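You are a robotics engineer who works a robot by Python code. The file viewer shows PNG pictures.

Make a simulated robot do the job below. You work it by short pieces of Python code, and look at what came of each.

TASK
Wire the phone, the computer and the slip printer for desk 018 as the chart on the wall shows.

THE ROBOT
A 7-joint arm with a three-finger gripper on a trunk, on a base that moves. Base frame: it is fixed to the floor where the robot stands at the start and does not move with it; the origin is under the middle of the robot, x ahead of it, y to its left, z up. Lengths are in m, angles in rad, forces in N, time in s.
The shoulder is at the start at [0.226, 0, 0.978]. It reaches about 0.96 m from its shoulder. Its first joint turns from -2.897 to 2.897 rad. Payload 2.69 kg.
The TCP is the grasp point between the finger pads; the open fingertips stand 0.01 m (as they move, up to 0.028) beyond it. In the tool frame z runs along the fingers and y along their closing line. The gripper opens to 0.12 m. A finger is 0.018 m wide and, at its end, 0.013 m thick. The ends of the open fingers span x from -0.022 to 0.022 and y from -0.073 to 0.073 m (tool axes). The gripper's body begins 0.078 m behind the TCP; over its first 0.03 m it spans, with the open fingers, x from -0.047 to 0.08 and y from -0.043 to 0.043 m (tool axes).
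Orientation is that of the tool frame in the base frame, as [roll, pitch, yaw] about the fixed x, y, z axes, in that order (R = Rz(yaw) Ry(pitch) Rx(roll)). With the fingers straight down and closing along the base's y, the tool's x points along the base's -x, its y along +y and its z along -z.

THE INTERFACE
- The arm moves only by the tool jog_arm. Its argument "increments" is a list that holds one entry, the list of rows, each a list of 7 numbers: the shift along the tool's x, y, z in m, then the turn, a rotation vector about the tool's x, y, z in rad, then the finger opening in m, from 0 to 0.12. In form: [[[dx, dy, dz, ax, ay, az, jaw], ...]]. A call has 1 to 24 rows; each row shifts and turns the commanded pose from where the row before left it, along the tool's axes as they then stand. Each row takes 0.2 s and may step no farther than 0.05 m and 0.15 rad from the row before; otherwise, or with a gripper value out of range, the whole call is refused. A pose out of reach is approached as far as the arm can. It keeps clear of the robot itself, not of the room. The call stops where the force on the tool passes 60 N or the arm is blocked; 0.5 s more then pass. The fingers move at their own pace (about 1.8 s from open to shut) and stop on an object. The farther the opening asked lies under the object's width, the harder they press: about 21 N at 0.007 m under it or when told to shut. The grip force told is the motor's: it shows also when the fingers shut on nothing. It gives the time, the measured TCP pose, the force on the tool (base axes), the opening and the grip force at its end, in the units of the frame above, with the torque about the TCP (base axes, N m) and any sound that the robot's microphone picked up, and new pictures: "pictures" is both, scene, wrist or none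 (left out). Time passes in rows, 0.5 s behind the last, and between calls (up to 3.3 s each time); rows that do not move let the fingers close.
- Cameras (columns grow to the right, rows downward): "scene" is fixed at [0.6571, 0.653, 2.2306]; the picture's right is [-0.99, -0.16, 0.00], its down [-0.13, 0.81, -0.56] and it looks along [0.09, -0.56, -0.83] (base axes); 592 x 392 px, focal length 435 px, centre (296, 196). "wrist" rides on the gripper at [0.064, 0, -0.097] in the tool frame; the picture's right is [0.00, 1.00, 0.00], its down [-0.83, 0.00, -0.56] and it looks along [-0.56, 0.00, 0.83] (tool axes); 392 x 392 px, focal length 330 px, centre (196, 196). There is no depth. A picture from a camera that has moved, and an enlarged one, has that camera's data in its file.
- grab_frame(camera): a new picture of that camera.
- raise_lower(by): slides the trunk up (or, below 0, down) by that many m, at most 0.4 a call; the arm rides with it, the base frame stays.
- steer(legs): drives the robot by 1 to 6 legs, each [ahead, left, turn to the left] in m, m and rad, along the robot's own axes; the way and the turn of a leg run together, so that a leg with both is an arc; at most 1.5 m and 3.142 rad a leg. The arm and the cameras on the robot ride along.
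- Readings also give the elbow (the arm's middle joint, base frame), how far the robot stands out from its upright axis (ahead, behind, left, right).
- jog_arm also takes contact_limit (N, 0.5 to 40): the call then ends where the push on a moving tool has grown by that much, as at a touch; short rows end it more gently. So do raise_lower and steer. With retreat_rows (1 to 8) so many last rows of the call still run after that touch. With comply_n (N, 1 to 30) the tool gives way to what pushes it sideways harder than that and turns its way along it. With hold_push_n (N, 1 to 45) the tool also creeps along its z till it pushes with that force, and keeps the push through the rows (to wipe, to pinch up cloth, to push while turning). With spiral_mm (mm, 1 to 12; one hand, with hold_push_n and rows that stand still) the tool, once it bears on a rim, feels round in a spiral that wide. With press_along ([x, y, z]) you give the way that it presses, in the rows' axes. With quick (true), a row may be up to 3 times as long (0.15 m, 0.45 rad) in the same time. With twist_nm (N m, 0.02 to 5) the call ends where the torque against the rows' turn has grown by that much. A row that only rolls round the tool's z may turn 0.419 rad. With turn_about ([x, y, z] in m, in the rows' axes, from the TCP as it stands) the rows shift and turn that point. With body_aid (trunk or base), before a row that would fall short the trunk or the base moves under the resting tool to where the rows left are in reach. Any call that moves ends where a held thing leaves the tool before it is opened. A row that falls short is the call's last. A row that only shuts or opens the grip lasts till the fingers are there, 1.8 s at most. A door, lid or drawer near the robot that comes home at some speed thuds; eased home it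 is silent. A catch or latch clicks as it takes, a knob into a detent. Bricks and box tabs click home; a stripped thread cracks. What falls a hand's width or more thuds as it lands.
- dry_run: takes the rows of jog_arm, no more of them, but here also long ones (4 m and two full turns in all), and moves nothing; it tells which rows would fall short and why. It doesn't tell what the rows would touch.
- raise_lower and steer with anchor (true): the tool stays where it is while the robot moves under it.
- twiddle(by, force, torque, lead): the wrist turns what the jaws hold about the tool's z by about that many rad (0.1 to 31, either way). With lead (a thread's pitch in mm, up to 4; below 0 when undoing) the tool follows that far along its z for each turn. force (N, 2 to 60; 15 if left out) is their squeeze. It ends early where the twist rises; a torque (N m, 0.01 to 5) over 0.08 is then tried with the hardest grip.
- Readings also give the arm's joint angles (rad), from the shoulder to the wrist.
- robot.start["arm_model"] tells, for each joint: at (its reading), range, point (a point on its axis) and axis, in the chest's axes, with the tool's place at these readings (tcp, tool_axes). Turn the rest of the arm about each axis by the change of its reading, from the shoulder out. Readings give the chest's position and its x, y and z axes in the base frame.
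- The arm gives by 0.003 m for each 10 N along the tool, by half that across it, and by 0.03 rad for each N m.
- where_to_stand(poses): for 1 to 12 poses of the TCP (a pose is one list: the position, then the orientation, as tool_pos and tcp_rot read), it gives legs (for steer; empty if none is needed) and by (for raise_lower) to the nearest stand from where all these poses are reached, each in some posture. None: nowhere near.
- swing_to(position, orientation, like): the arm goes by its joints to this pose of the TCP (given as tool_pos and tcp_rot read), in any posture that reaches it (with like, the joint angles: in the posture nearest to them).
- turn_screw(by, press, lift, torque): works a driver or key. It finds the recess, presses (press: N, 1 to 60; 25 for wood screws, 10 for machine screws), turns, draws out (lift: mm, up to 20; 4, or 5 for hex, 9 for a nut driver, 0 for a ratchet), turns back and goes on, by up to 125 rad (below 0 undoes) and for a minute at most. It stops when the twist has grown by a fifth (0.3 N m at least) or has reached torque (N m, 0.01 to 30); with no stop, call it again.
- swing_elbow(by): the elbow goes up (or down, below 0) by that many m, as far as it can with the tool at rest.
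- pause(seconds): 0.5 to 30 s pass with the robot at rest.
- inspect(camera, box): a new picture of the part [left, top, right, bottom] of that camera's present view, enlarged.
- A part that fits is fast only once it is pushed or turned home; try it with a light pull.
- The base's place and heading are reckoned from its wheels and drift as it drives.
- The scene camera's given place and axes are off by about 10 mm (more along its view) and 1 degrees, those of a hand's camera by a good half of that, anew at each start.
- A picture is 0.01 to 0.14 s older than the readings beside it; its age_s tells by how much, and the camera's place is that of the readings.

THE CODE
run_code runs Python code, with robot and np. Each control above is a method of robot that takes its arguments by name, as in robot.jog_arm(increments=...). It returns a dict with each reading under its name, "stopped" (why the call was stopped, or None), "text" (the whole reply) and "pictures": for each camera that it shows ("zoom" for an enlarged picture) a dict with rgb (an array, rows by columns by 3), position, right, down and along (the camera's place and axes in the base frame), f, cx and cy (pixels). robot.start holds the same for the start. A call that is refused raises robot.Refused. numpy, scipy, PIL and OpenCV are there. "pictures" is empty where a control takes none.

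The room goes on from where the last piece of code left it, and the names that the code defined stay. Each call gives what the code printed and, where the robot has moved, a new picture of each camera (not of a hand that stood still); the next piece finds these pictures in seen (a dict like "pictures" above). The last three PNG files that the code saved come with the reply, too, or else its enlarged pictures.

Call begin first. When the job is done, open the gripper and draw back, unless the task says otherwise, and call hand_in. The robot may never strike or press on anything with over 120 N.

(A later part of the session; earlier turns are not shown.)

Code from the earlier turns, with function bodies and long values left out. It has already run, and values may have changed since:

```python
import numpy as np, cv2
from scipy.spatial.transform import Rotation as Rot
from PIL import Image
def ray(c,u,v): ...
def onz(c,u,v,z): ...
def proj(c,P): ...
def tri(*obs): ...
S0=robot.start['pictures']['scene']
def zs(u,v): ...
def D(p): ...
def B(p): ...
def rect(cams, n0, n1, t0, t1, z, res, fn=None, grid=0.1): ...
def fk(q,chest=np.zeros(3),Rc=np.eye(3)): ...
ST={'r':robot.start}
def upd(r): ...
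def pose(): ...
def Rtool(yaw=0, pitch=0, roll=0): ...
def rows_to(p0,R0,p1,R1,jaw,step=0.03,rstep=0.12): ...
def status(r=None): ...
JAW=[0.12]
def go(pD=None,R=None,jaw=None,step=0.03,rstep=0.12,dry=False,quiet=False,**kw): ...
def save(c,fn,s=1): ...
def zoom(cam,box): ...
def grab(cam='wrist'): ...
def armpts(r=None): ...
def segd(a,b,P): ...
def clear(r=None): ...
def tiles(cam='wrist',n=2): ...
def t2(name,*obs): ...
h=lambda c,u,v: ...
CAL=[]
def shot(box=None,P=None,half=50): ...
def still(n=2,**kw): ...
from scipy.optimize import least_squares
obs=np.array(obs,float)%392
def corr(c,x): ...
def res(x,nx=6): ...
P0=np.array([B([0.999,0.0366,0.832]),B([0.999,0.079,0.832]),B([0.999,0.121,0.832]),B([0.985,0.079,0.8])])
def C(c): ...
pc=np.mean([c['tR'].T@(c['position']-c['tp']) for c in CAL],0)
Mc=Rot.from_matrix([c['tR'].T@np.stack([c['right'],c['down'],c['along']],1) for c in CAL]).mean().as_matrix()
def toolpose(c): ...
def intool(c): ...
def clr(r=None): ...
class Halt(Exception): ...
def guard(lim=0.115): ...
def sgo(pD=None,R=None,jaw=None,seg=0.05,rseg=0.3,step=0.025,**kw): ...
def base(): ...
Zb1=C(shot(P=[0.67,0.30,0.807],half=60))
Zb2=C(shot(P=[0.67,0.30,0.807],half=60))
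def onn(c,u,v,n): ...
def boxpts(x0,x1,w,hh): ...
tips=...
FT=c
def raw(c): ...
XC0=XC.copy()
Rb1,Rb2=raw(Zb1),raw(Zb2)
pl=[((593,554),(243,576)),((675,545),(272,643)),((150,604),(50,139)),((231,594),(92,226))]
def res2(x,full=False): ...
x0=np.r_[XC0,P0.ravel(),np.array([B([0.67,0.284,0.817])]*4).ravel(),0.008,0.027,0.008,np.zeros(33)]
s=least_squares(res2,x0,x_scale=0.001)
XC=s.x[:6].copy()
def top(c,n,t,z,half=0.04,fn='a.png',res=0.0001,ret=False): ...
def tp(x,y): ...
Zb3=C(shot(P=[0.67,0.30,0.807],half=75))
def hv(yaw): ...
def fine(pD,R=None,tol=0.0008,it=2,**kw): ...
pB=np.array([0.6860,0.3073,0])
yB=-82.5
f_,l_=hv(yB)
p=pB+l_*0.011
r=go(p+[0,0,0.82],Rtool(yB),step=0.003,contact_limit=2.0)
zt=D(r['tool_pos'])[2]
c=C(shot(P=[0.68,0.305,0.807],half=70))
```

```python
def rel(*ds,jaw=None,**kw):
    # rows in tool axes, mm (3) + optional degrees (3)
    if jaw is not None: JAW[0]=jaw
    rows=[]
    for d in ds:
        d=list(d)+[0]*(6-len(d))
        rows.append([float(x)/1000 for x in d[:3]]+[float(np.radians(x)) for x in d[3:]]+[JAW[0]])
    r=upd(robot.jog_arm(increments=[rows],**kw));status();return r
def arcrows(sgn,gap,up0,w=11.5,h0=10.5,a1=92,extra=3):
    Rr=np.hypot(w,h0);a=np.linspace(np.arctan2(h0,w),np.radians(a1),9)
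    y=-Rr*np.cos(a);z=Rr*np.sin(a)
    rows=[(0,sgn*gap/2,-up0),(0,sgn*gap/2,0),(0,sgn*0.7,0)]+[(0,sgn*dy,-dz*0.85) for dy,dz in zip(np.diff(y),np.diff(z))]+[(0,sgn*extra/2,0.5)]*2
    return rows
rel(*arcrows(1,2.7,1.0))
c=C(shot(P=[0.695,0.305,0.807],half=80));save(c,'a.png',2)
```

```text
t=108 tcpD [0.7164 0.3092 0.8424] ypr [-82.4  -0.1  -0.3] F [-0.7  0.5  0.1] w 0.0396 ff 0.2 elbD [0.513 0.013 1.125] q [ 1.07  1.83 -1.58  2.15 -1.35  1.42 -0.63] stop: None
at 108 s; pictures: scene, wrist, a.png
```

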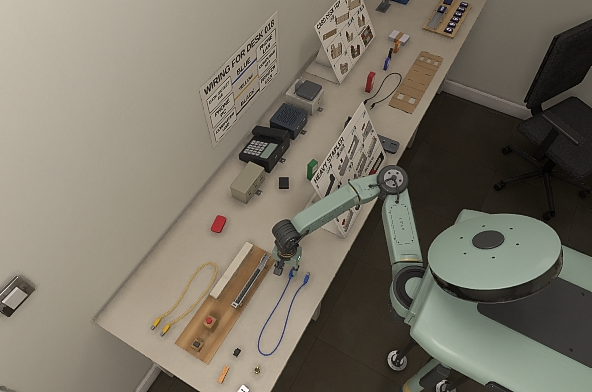

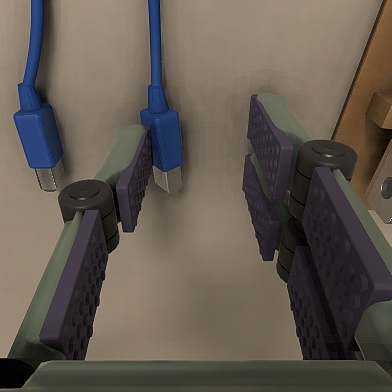

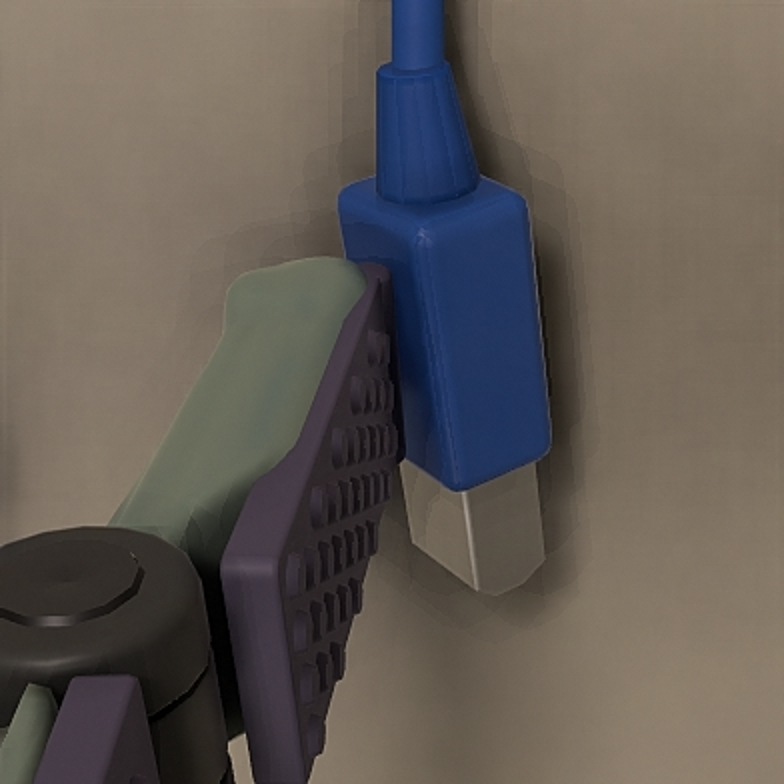

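```python
rel((0,1.5,0.5),(0,1.5,0.7),(0,1.5,0.8),(0,1.5,0.8),(0,1,0.5))
c=C(shot(P=[0.70,0.305,0.807],half=80));save(c,'a.png',2)
```

```text
t=109 tcpD [0.7235 0.3124 0.8393] ypr [-82.3  -0.1  -0.3] F [ 0.6 -0.5  4. ] w 0.0402 ff 0.0 elbD [0.521 0.016 1.122] q [ 1.05  1.83 -1.59  2.12 -1.35  1.42 -0.64] stop: None
at 110 s; pictures: scene, wrist, a.png
```

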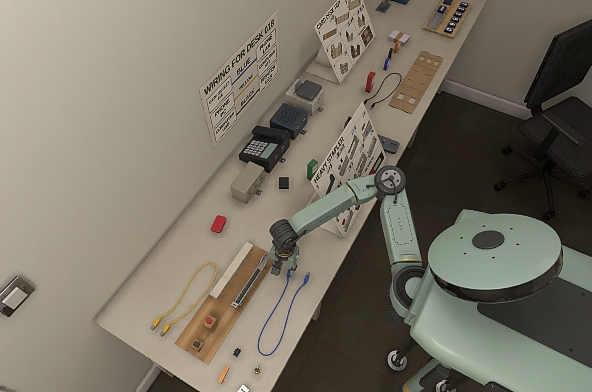

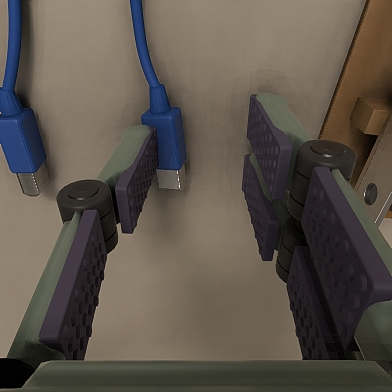

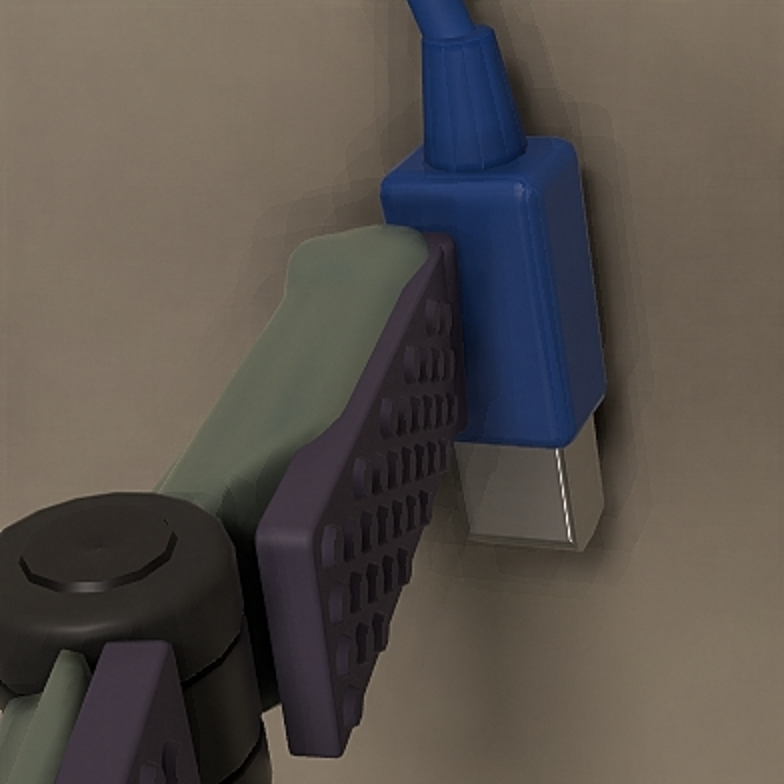

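```python
rel((0,1.3,0.2),(0,1.3,0.2),(0,1.3,0.2))
c=C(shot(P=[0.70,0.305,0.807],half=80));save(c,'a.png',2)
rel((0,0,-1),(0,0,-1),(0,0,-2),(0,0,-3),(0,0,-5),(0,0,-8),(0,0,0),(0,0,0))
c=C(shot(P=[0.70,0.305,0.807],half=80));save(c,'b.png',2)
```

```text
t=111 tcpD [0.7269 0.3125 0.8393] ypr [-82.5  -0.3  -0.5] F [-0.5  1.6  3.8] w 0.0396 ff 0.0 elbD [0.525 0.016 1.121] q [ 1.05  1.83 -1.59  2.11 -1.35  1.42 -0.65] stop: None
t=113 tcpD [0.7274 0.3124 0.8595] ypr [-82.4  -0.1  -0.2] F [-0.9 -0.  -0.3] w 0.0396 ff 0.0 elbD [0.521 0.017 1.13 ] q [ 1.05  1.85 -1.55  2.1  -1.31  1.45 -0.66] stop: None
at 113 s; pictures: scene, wrist, a.png, b.png
```

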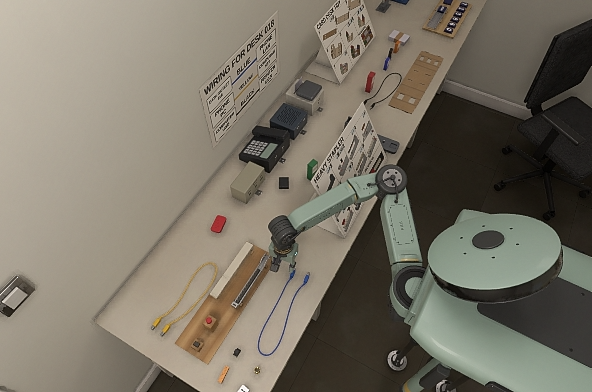

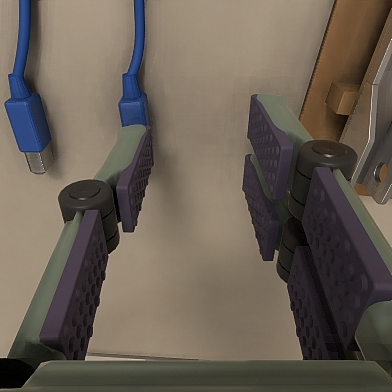

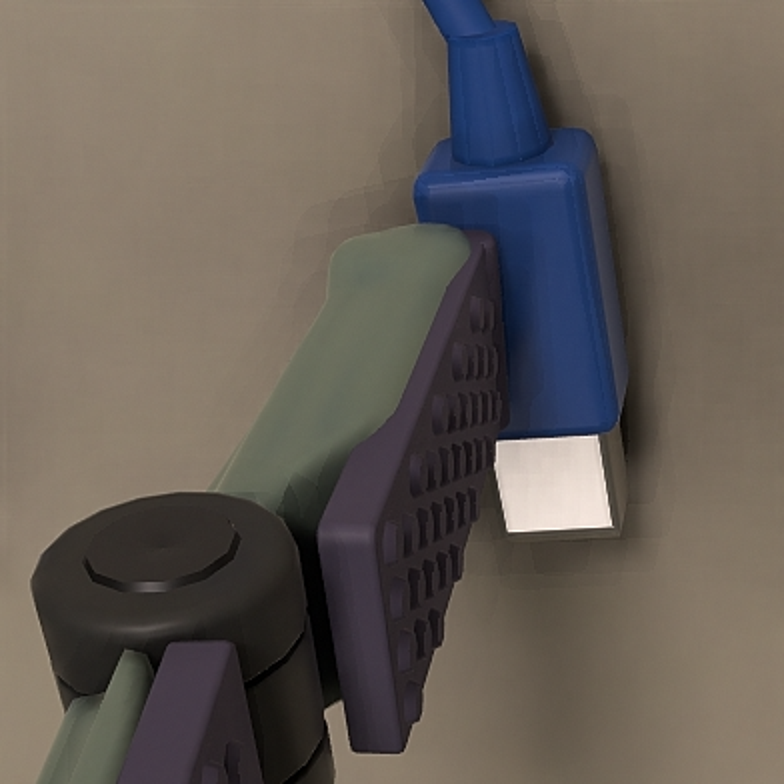

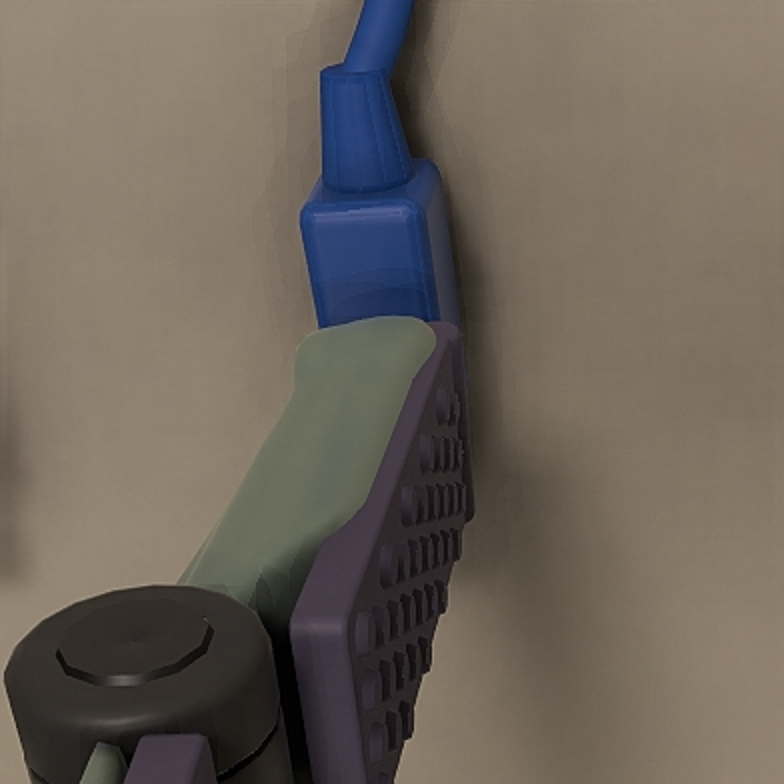

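```python
sgo([0.72,0.33,0.97],Rtool(-60),jaw=0.09)
sgo([0.86,0.60,0.95],Rtool(25,10));still()
Zy1=C(shot(P=[0.99,0.69,0.807],half=45));save(Zy1,'a.png',2)
top(Zy1,0.99,0.69,0.812,fn='b.png')
```

```text
t=116 tcpD [0.7198 0.3281 0.9697] ypr [-60.3   0.3  -0. ] F [-0.  -0.5  0.1] w 0.0897 ff 0.1 elbD [0.517 0.03  1.165] q [ 1.03  1.93 -1.31  2.02 -1.14  1.64 -1.03] stop: None
  min clear arm 0.154 hand 0.212
t=121 tcpD [0.8573 0.5978 0.9481] ypr [25.3  9.7  0. ] F [ 0.1 -1.  -0.5] w 0.0897 ff 0.0 elbD [0.662 0.258 1.122] q [ 0.22  1.82 -1.47  1.38 -1.46  1.59 -2.39] stop: None
  min clear arm 0.163 hand 0.228
at 121 s; pictures: scene, wrist, a.png, b.png
```

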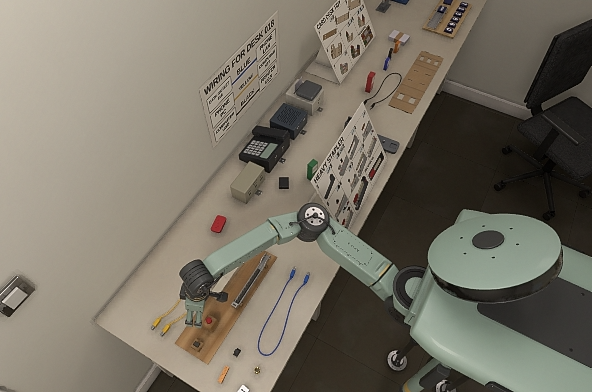

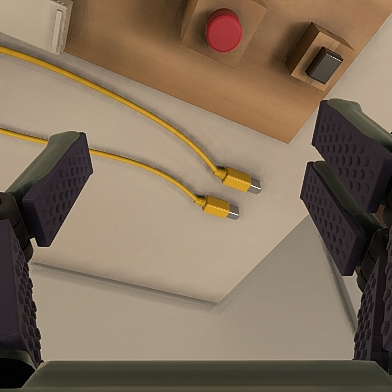

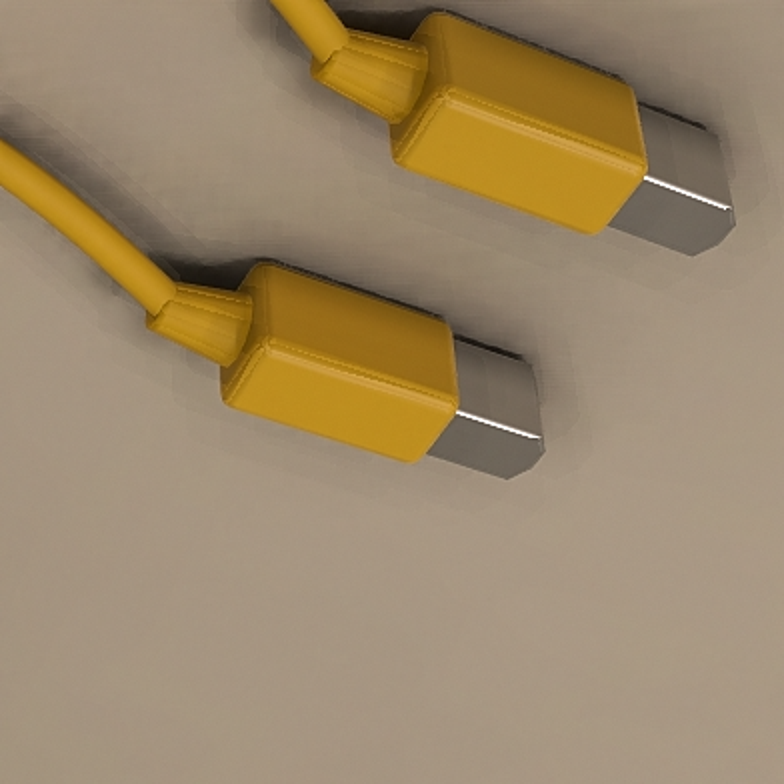

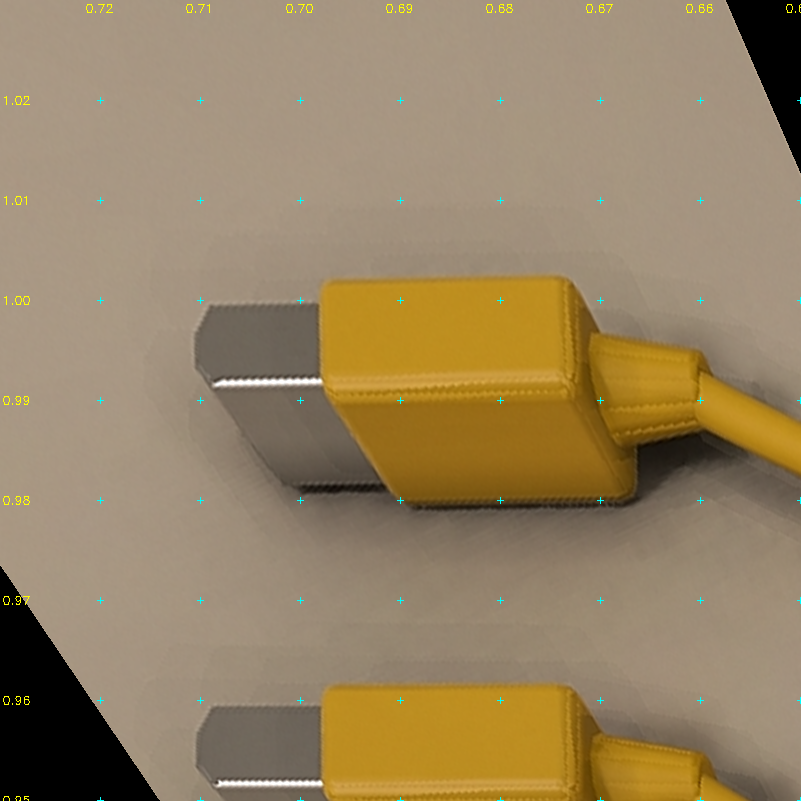

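```python
sgo([0.72,0.33,0.97],Rtool(-60),jaw=0.09)
sgo([0.67,0.29,0.88],Rtool(-90,0));still(2)
Zb3=C(shot(P=[0.67,0.30,0.807],half=75))
top(Zb3,0.67,0.30,0.815)
```

```text
t=127 tcpD [0.7198 0.3284 0.97  ] ypr [-60.3   0.4   0. ] F [ 0.2  0.2 -0.3] w 0.0897 ff 0.0 elbD [0.52  0.037 1.164] q [ 1.03  1.93 -1.3   2.02 -1.14  1.65 -1.02] stop: None
  min clear arm 0.163 hand 0.230
t=128 tcpD [0.6697 0.2891 0.878 ] ypr [-89.9  -0.2  -0.1] F [ 0.7 -0.4 -0.3] w 0.0897 ff 0.0 elbD [ 0.466 -0.008  1.142] q [ 1.23  1.88 -1.45  2.28 -1.25  1.45 -0.51] stop: None
  min clear arm 0.187 hand 0.189
at 129 s; pictures: scene, wrist, a.png
```

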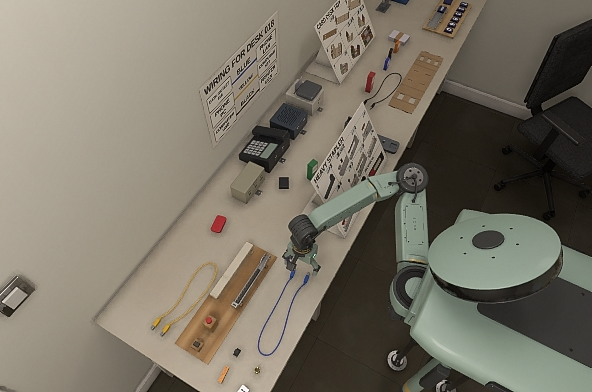

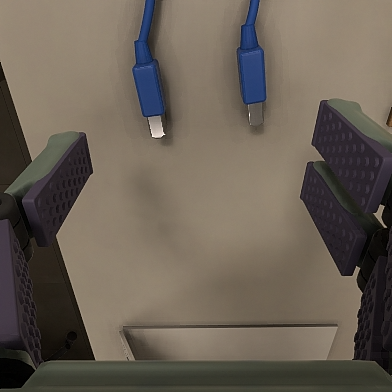

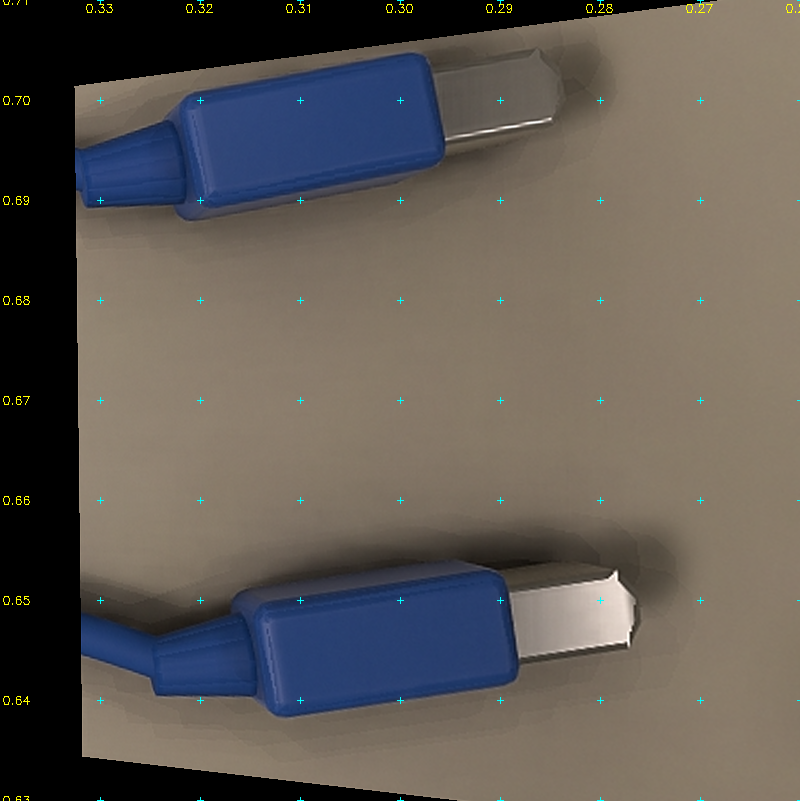

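```python
def szoom(P,half=60):
    u,v=proj(S0,B(P));u=min(max(u,half*1.5),592-half*1.5);v=min(max(v,half),392-half)
    return zoom('scene',[u-half*1.5,v-half,u+half*1.5,v+half])
p=np.array([0.6972,0.3085,0]);yB=-79
go(p+[0,0,0.86],Rtool(yB),jaw=0.032);still(6)
go(p+[0,0,0.8305],Rtool(yB),step=0.008)
rel((0,0,0),jaw=0.003);still(2);status()
c=C(shot(P=[0.697,0.305,0.807],half=80));save(c,'a.png',2)
go(p+[0,0.02,0.93],Rtool(yB),step=0.012);still(3)
z=szoom([0.68,0.42,0.85],70);save(z,'b.png',1.5)
```

```text
t=130 tcpD [0.6973 0.3084 0.8605] ypr [-79.2   0.1   0. ] F [-0.5  0.5 -0.8] w 0.0326 ff 0.1 elbD [0.501 0.005 1.133] q [ 1.12  1.85 -1.52  2.21 -1.32  1.45 -0.67] stop: None
t=133 tcpD [0.6964 0.3111 0.834 ] ypr [-78.6   0.1   0. ] F [-0.1 -0.4 -0.5] w 0.0326 ff 0.1 elbD [0.507 0.007 1.119] q [ 1.1   1.82 -1.58  2.22 -1.38  1.42 -0.65] stop: None
t=134 tcpD [0.6964 0.3111 0.834 ] ypr [-78.6   0.1   0. ] F [ 0.5 -0.4  0.5] w 0.0125 ff 18.1 elbD [0.507 0.007 1.119] q [ 1.1   1.82 -1.58  2.22 -1.38  1.41 -0.65] stop: None
t=134 tcpD [0.6964 0.3111 0.834 ] ypr [-78.6   0.1   0. ] F [-0.7  0.1  1.1] w 0.0125 ff 18.4 elbD [0.507 0.007 1.119] q [ 1.1   1.82 -1.58  2.22 -1.38  1.41 -0.65] stop: None
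t=136 tcpD [0.6984 0.3265 0.9287] ypr [-79.1   0.2   0.1] F [0.4 0.3 0.6] w 0.0119 ff 18.3 elbD [0.51  0.018 1.147] q [ 1.07  1.88 -1.35  2.14 -1.2   1.59 -0.64] stop: None
at 137 s; pictures: scene, wrist, a.png, b.png
```

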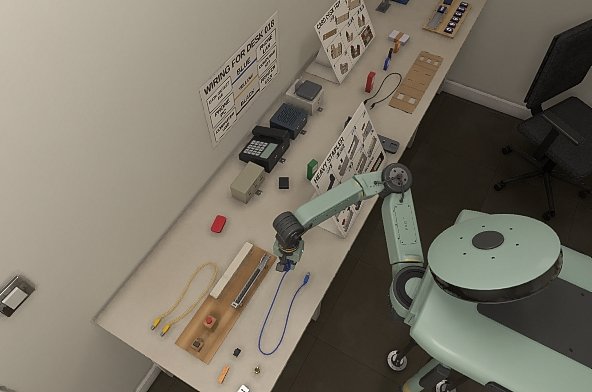

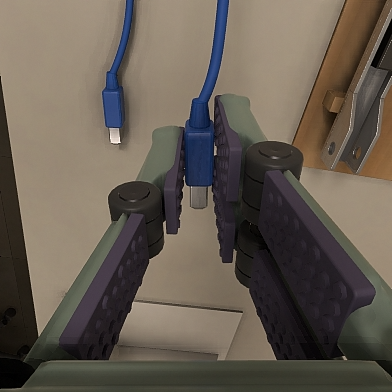

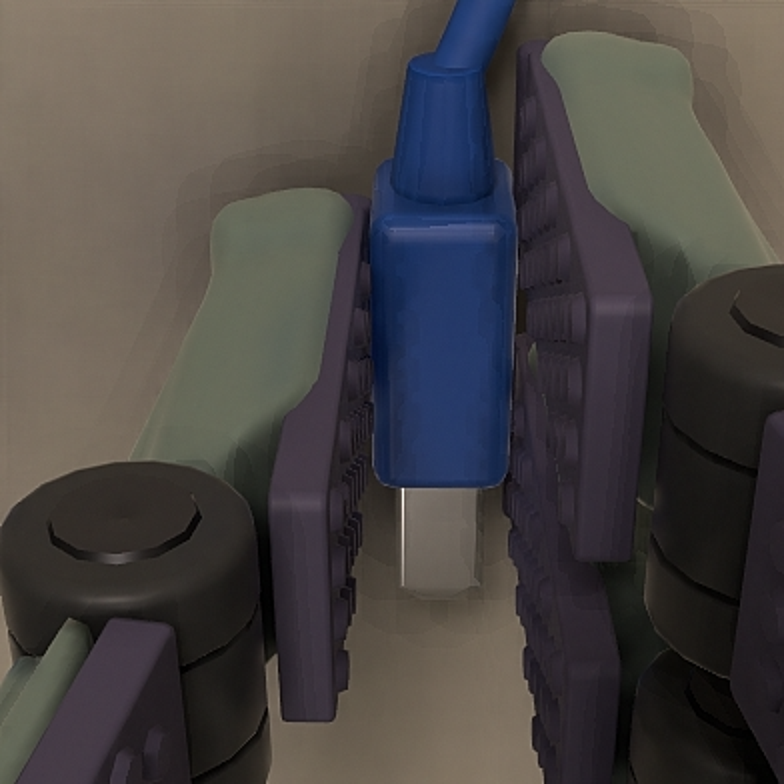

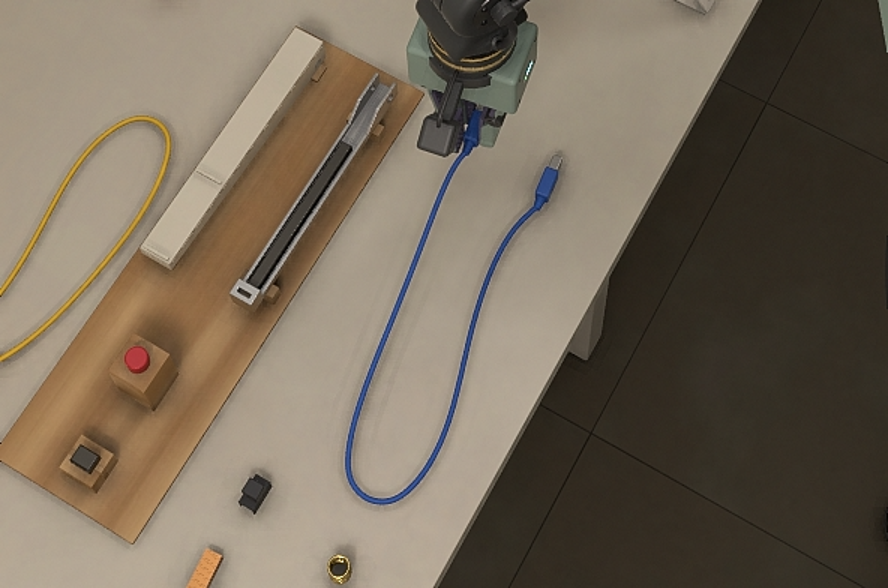

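```python
sgo([0.70,0.38,1.02],Rtool(yB),step=0.015);still(3)
z=szoom([0.68,0.42,0.88],80);save(z,'a.png',1.5)
sgo([0.70,0.40,1.10],Rtool(yB),step=0.015);still(3)
z=szoom([0.68,0.42,0.92],80);save(z,'b.png',1.5)
```

```text
t=139 tcpD [0.7008 0.3806 1.0205] ypr [-79.1  -0.3   0. ] F [ 0.2 -0.8  0. ] w 0.0119 ff 18.0 elbD [0.537 0.064 1.193] q [ 0.93  2.01 -1.21  1.97 -1.02  1.7  -0.59] stop: None
  min clear arm 0.193 hand 0.226
t=141 tcpD [0.7002 0.4002 1.1003] ypr [-79.1   0.2   0. ] F [ 0.2 -0.8 -0.5] w 0.0119 ff 18.0 elbD [0.547 0.093 1.219] q [ 0.83  2.07 -1.1   1.81 -0.95  1.85 -0.56] stop: None
  min clear arm 0.235 hand 0.281
at 142 s; pictures: scene, wrist, a.png, b.png
```

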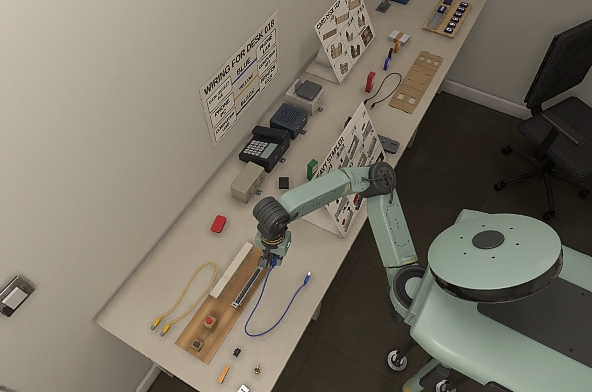

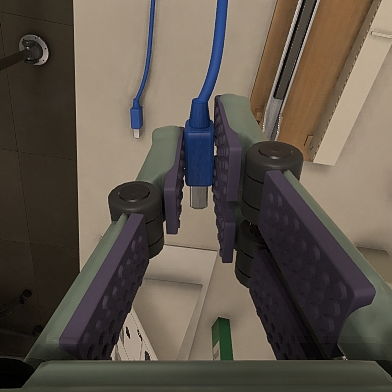

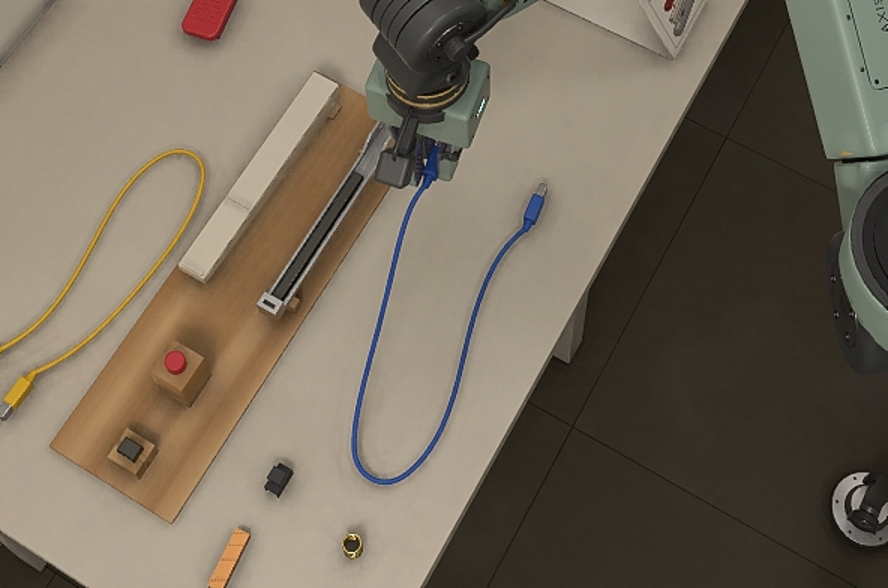

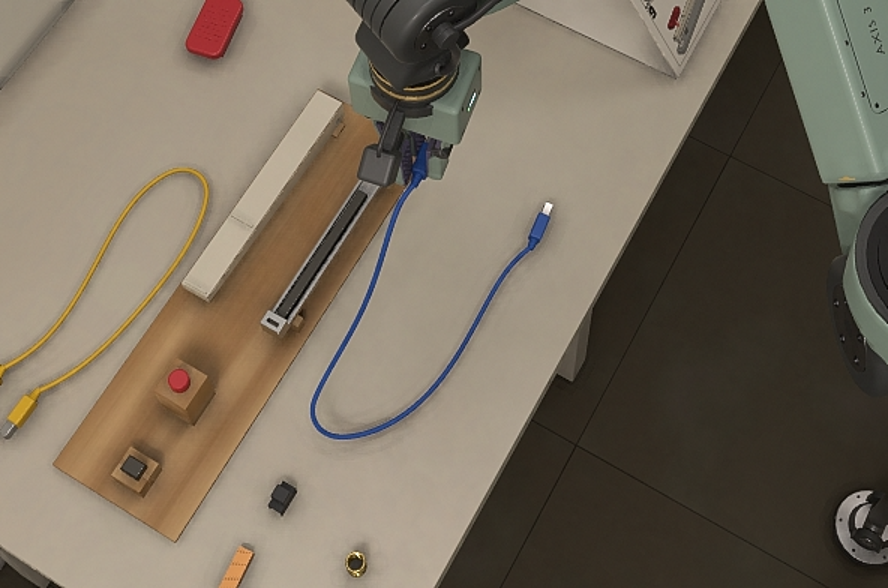

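```python
z=zoom('wrist',[105,85,171,151]);save(z,'a.png',1.5)
sgo([0.70,0.38,1.02],Rtool(yB),step=0.015)
sgo([0.70,0.33,0.93],Rtool(yB),step=0.015)
sgo([0.70,0.31,0.85],Rtool(yB),step=0.015);still(3)
z=szoom([0.68,0.42,0.85],70);save(z,'b.png',1.5)
```

```text
t=144 tcpD [0.7001 0.3794 1.0186] ypr [-79.2   0.1   0.1] F [ 0.2 -0.6  0. ] w 0.0119 ff 18.4 elbD [0.547 0.062 1.176] q [ 0.91  1.95 -1.19  1.99 -1.06  1.74 -0.55] stop: None
  min clear arm 0.221 hand 0.281
t=145 tcpD [0.6999 0.3306 0.9301] ypr [-78.7   0.1   0. ] F [-0.3  0.8 -0.4] w 0.0119 ff 18.0 elbD [0.526 0.017 1.123] q [ 1.04  1.81 -1.32  2.14 -1.23  1.65 -0.62] stop: None
  min clear arm 0.184 hand 0.230
t=147 tcpD [0.6992 0.311  0.8507] ypr [-79.1  -0.1  -0.1] F [-0.2  0.3 -0.1] w 0.0119 ff 18.0 elbD [0.514 0.002 1.088] q [ 1.09  1.71 -1.48  2.2  -1.4   1.56 -0.64] stop: None
  min clear arm 0.152 hand 0.210
at 148 s; pictures: scene, wrist, a.png, b.png
```

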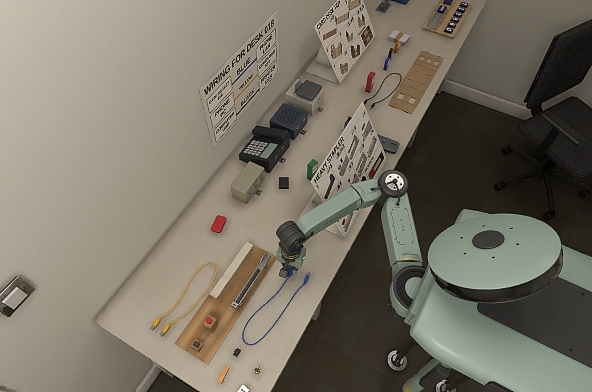

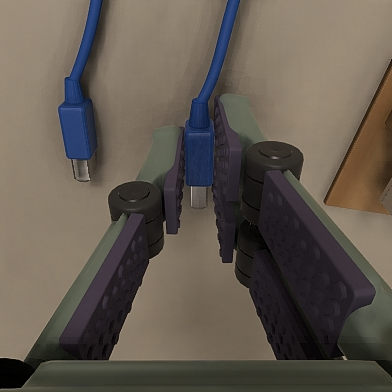

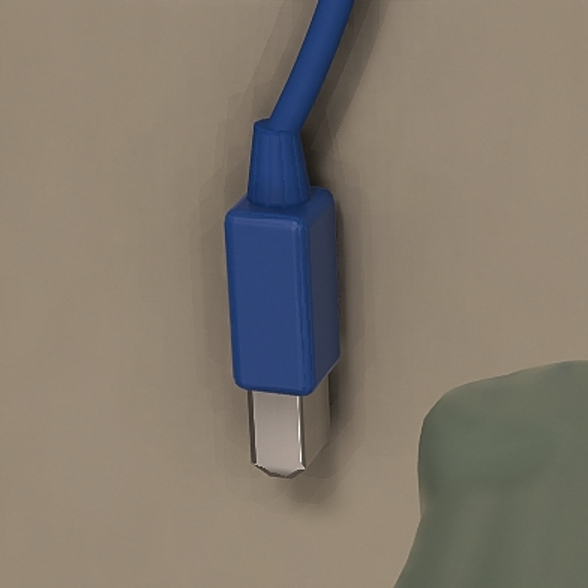

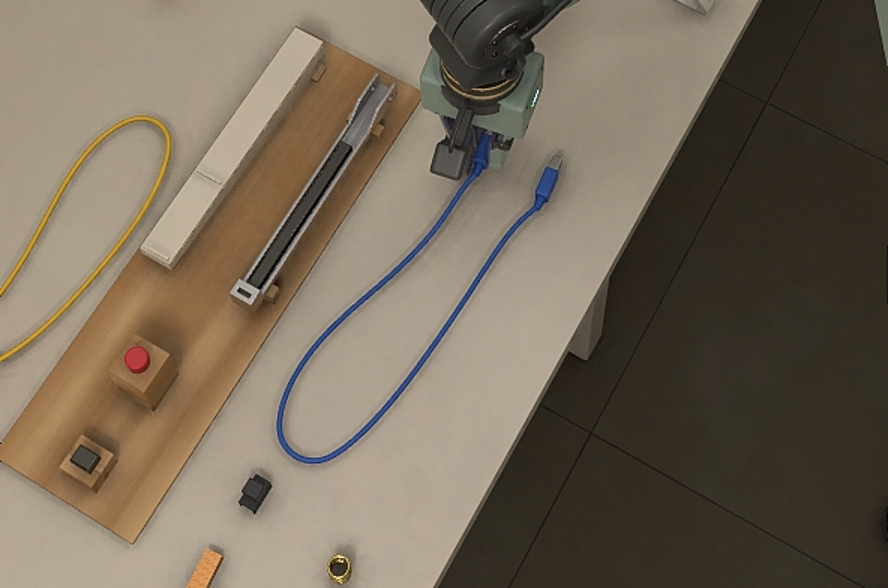

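```python
sgo([0.735,0.275,0.85],Rtool(-70),step=0.012)
go([0.735,0.275,0.8355],Rtool(-70),step=0.005)
rel((0,0,0),jaw=0.03)
sgo([0.735,0.275,0.88],Rtool(-70),step=0.015)
sgo([0.655,0.295,0.88],Rtool(-85),jaw=0.06);still(4)
Zb3=C(shot(P=[0.65,0.30,0.807],half=70))
top(Zb3,0.65,0.30,0.815)
```

```text
t=149 tcpD [0.7355 0.2742 0.8496] ypr [-70.   -0.2  -0.1] F [-0.3 -0.1 -0.7] w 0.0119 ff 18.3 elbD [ 0.505 -0.003  1.078] q [ 1.12  1.69 -1.5   2.08 -1.42  1.58 -0.95] stop: None
  min clear arm 0.123 hand 0.173
t=150 tcpD [0.7353 0.2764 0.8326] ypr [-70.   -0.2  -0.3] F [-0.3 -0.  -0.5] w 0.0119 ff 18.5 elbD [ 0.509 -0.006  1.071] q [ 1.12  1.68 -1.53  2.08 -1.45  1.56 -0.94] stop: None
t=151 tcpD [0.7353 0.2764 0.8331] ypr [-70.   -0.2  -0.1] F [-0.5  0.  -0.4] w 0.0305 ff 0.0 elbD [ 0.509 -0.006  1.071] q [ 1.12  1.68 -1.53  2.08 -1.45  1.56 -0.94] stop: None
t=152 tcpD [0.7347 0.2738 0.8815] ypr [-70.1   0.4   0. ] F [0.4 0.5 0. ] w 0.0305 ff 0.2 elbD [ 0.506 -0.     1.096] q [ 1.12  1.74 -1.43  2.07 -1.36  1.62 -0.95] stop: None
  min clear arm 0.119 hand 0.175
t=154 tcpD [0.6539 0.294  0.8784] ypr [-85.   -0.2   0.1] F [-0.9 -0.1 -0.6] w 0.0604 ff 0.1 elbD [ 0.471 -0.016  1.106] q [ 1.22  1.77 -1.39  2.33 -1.3   1.56 -0.52] stop: None
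  min clear arm 0.138 hand 0.175
at 155 s; pictures: scene, wrist, a.png
```

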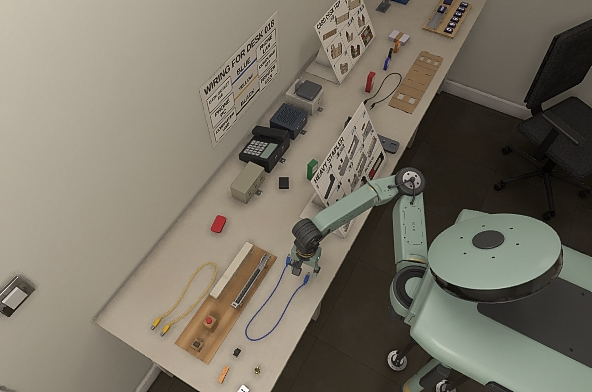

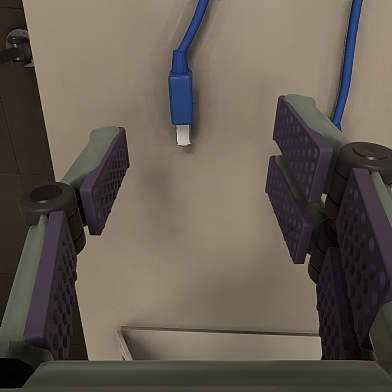

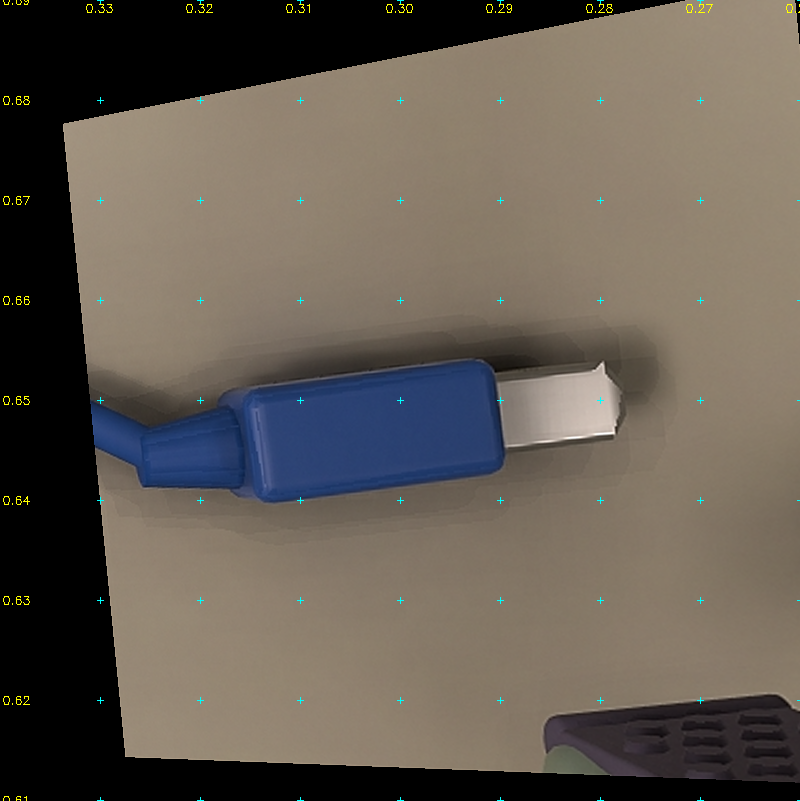

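```python
CMD={'p':pose()[0],'R':pose()[1]}
def meas(r=None):
    r=r or ST['r'];return np.array(r['tool_pos']),Rot.from_euler('xyz',r['tcp_rot']).as_matrix()
def upd(r,gain=None):
    ST['r']=r;p,R=meas(r)
    if gain is None or r['stopped'] or 'out of reach' in r['text'] or np.linalg.norm(p-CMD['p'])>0.006:
        CMD['p'],CMD['R']=p,R
    else:
        CMD['p']=CMD['p']+gain*(p-CMD['p']);CMD['R']=CMD['R']@Rot.from_rotvec(gain*Rot.from_matrix(CMD['R'].T@R).as_rotvec()).as_matrix()
    return r
def pose(): return CMD['p'].copy(),CMD['R'].copy()
def jog(rows,gain=0.25,**kw):
    r=robot.jog_arm(increments=[rows],**kw)
    ta=np.array(kw.get('turn_about',[0,0,0]));mv=0
    for w in rows:
        pt=CMD['p']+CMD['R']@(ta+np.array(w[:3]));CMD['R']=CMD['R']@Rot.from_rotvec(w[3:6]).as_matrix();CMD['p']=pt-CMD['R']@ta;mv+=np.abs(w[:6]).sum()
    if 'hold_push_n' in kw or 'comply_n' in kw: return upd(r)
    return upd(r,gain if mv>0 and np.linalg.norm(r['wrist_force'])<2.5 else 0)
def go(pD=None,R=None,jaw=None,step=0.03,rstep=0.12,dry=False,quiet=False,**kw):
    p0,R0=pose()
    p1=p0 if pD is None else B(pD);R1=R0 if R is None else R
    if dry:
        r=robot.dry_run(increments=[rows_to(p0,R0,p1,R1,JAW[0],0.05,0.15)[:24]]);print(r['text']);return r
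    if jaw is not None: JAW[0]=jaw
    rows=rows_to(p0,R0,p1,R1,JAW[0],step,rstep)
    for i in range(0,len(rows),24):
        r=jog(rows[i:i+24],**kw)
        if r['stopped']: break
    if not quiet or r['stopped']: status(r)
    return r
def still(n=2,**kw): return jog([[0,0,0,0,0,0,JAW[0]]]*n,**kw)
def rel(*ds,jaw=None,quiet=False,**kw):
    if jaw is not None: JAW[0]=jaw
    rows=[]
    for d in ds:
        d=list(d)+[0]*(6-len(d))
        rows.append([float(x)/1000 for x in d[:3]]+[float(np.radians(x)) for x in d[3:]]+[JAW[0]])
    r=jog(rows,**kw)
    if not quiet: status()
    return r
def look(fn='a.png',box=(121,75,271,225),s=2):
    c=zoom('wrist',box);save(c,fn,s);return c
pA=np.array([0.6469,0.3025,0]);yA=-82;f_,l_=hv(yA)
p=pA+l_*0.030-f_*0.005
go(p+[0,0,0.865],Rtool(yA),jaw=0.018);still(6)
go(p+[0,0,0.845],Rtool(yA),step=0.008)
go(p+[0,0,0.8385],Rtool(yA),step=0.003)
look('a.png',(60,60,260,260));
```

```text
t=156 tcpD [0.6762 0.3104 0.8647] ypr [-82.3  -0.1  -0.3] F [ 0.  -0.3  0.1] w 0.0173 ff 0.1 elbD [ 0.496 -0.005  1.1  ] q [ 1.14  1.76 -1.44  2.27 -1.34  1.55 -0.55] stop: None
t=158 tcpD [0.6749 0.311  0.8458] ypr [-82.3  -0.2  -0.3] F [-0.4  0.7 -0.2] w 0.0173 ff 0.1 elbD [ 0.501 -0.004  1.093] q [ 1.13  1.74 -1.49  2.28 -1.39  1.52 -0.55] stop: None
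t=159 tcpD [0.676  0.3129 0.8391] ypr [-82.3  -0.2  -0.1] F [-0.4 -0.3 -0.2] w 0.0173 ff 0.0 elbD [ 0.504 -0.007  1.086] q [ 1.13  1.72 -1.5   2.28 -1.42  1.52 -0.54] stop: None
at 159 s; pictures: scene, wrist, a.png
```

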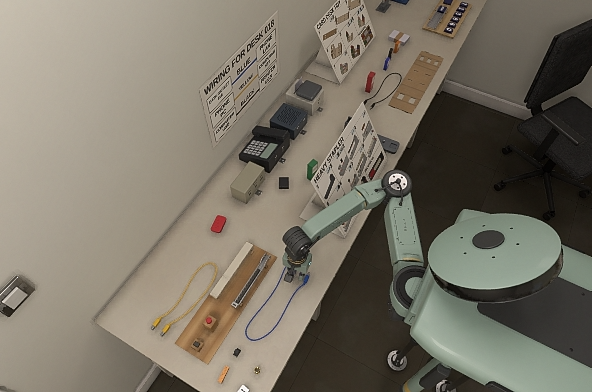

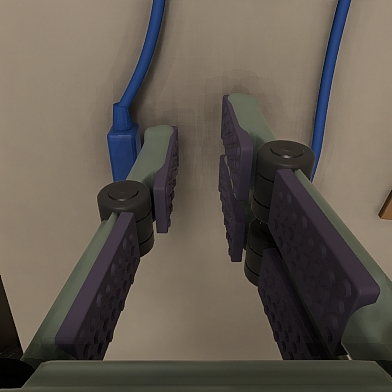

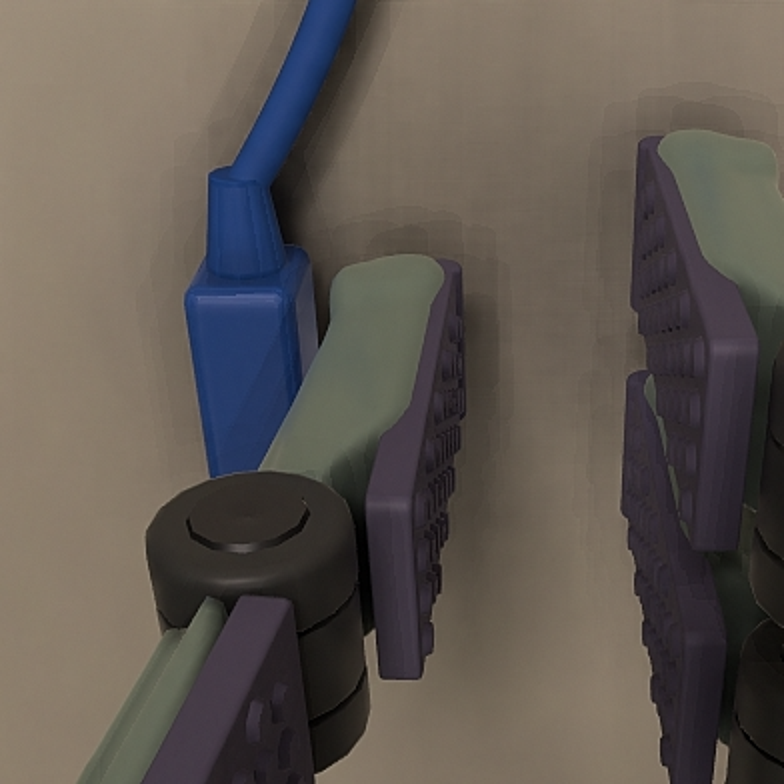

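```python
rel((0,-1.5,0),(0,-1.5,0),(0,-1.5,-0.8),(0,-1.5,-0.7),(0,-1.5,-0.6),(0,-1.5,-0.4),(0,-1.5,-0.2),(0,-1.5,0))
look('a.png',(60,60,260,260));
rel((0,-1.5,0),(0,-1.5,0),(0,-1.5,0.3),(0,-1.5,0.3))
look('b.png',(60,60,260,260));
```

```text
t=161 tcpD [0.6637 0.3103 0.8427] ypr [-82.3  -0.2  -0.1] F [ 0.5 -0.7  0.4] w 0.0173 ff 0.2 elbD [ 0.493 -0.01   1.088] q [ 1.15  1.72 -1.49  2.32 -1.4   1.53 -0.52] stop: None
t=162 tcpD [0.6587 0.3083 0.8421] ypr [-82.3  -0.2  -0.1] F [0.4 0.3 2.6] w 0.0173 ff 0.0 elbD [ 0.494 -0.01   1.087] q [ 1.16  1.72 -1.49  2.33 -1.4   1.52 -0.52] stop: None
at 162 s; pictures: scene, wrist, a.png, b.png
```

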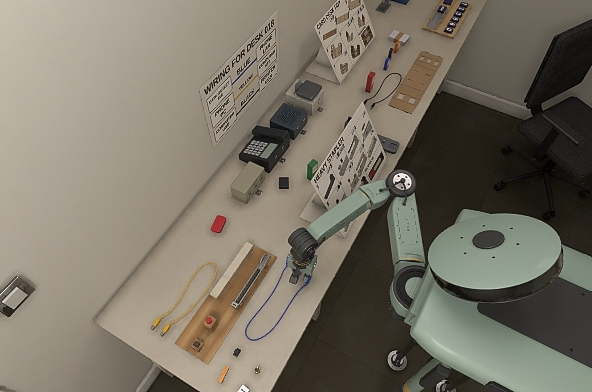

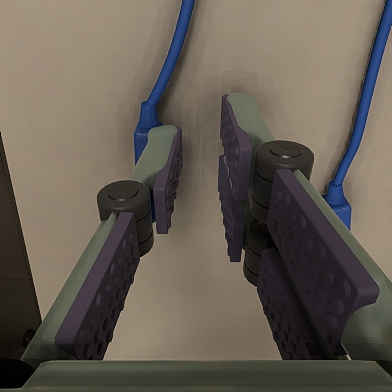

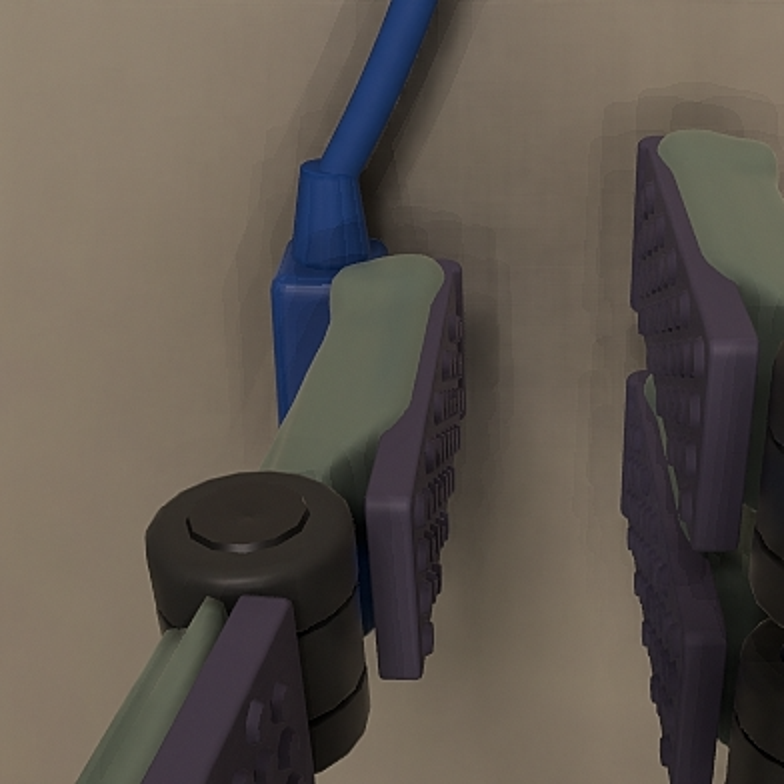

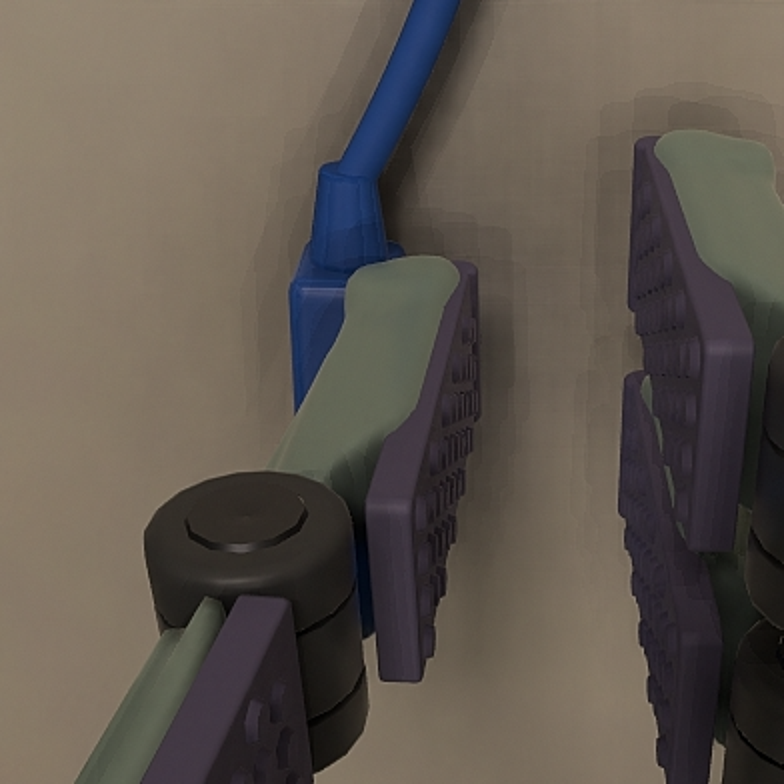

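```python
rel((0,0,-2),(0,0,-2),(0,8,0),(0,8,0),(0,0,3),(0,0,3),(0,0,2),(0,0,2))
look('a.png',(60,60,260,260));
rel(*[(0,-1.5,0)]*8)
look('b.png',(60,60,260,260));
```

```text
t=164 tcpD [0.6746 0.3119 0.8359] ypr [-82.3  -0.2  -0.3] F [-0.   0.3  0.5] w 0.0173 ff 0.0 elbD [ 0.5   -0.006  1.086] q [ 1.13  1.71 -1.51  2.29 -1.42  1.52 -0.54] stop: None
t=166 tcpD [0.6614 0.3095 0.8343] ypr [-82.3  -0.2  -0.1] F [-0.7  0.4  0. ] w 0.0173 ff 0.0 elbD [ 0.491 -0.011  1.085] q [ 1.16  1.71 -1.51  2.33 -1.42  1.52 -0.52] stop: None
at 166 s; pictures: scene, wrist, a.png, b.png
```

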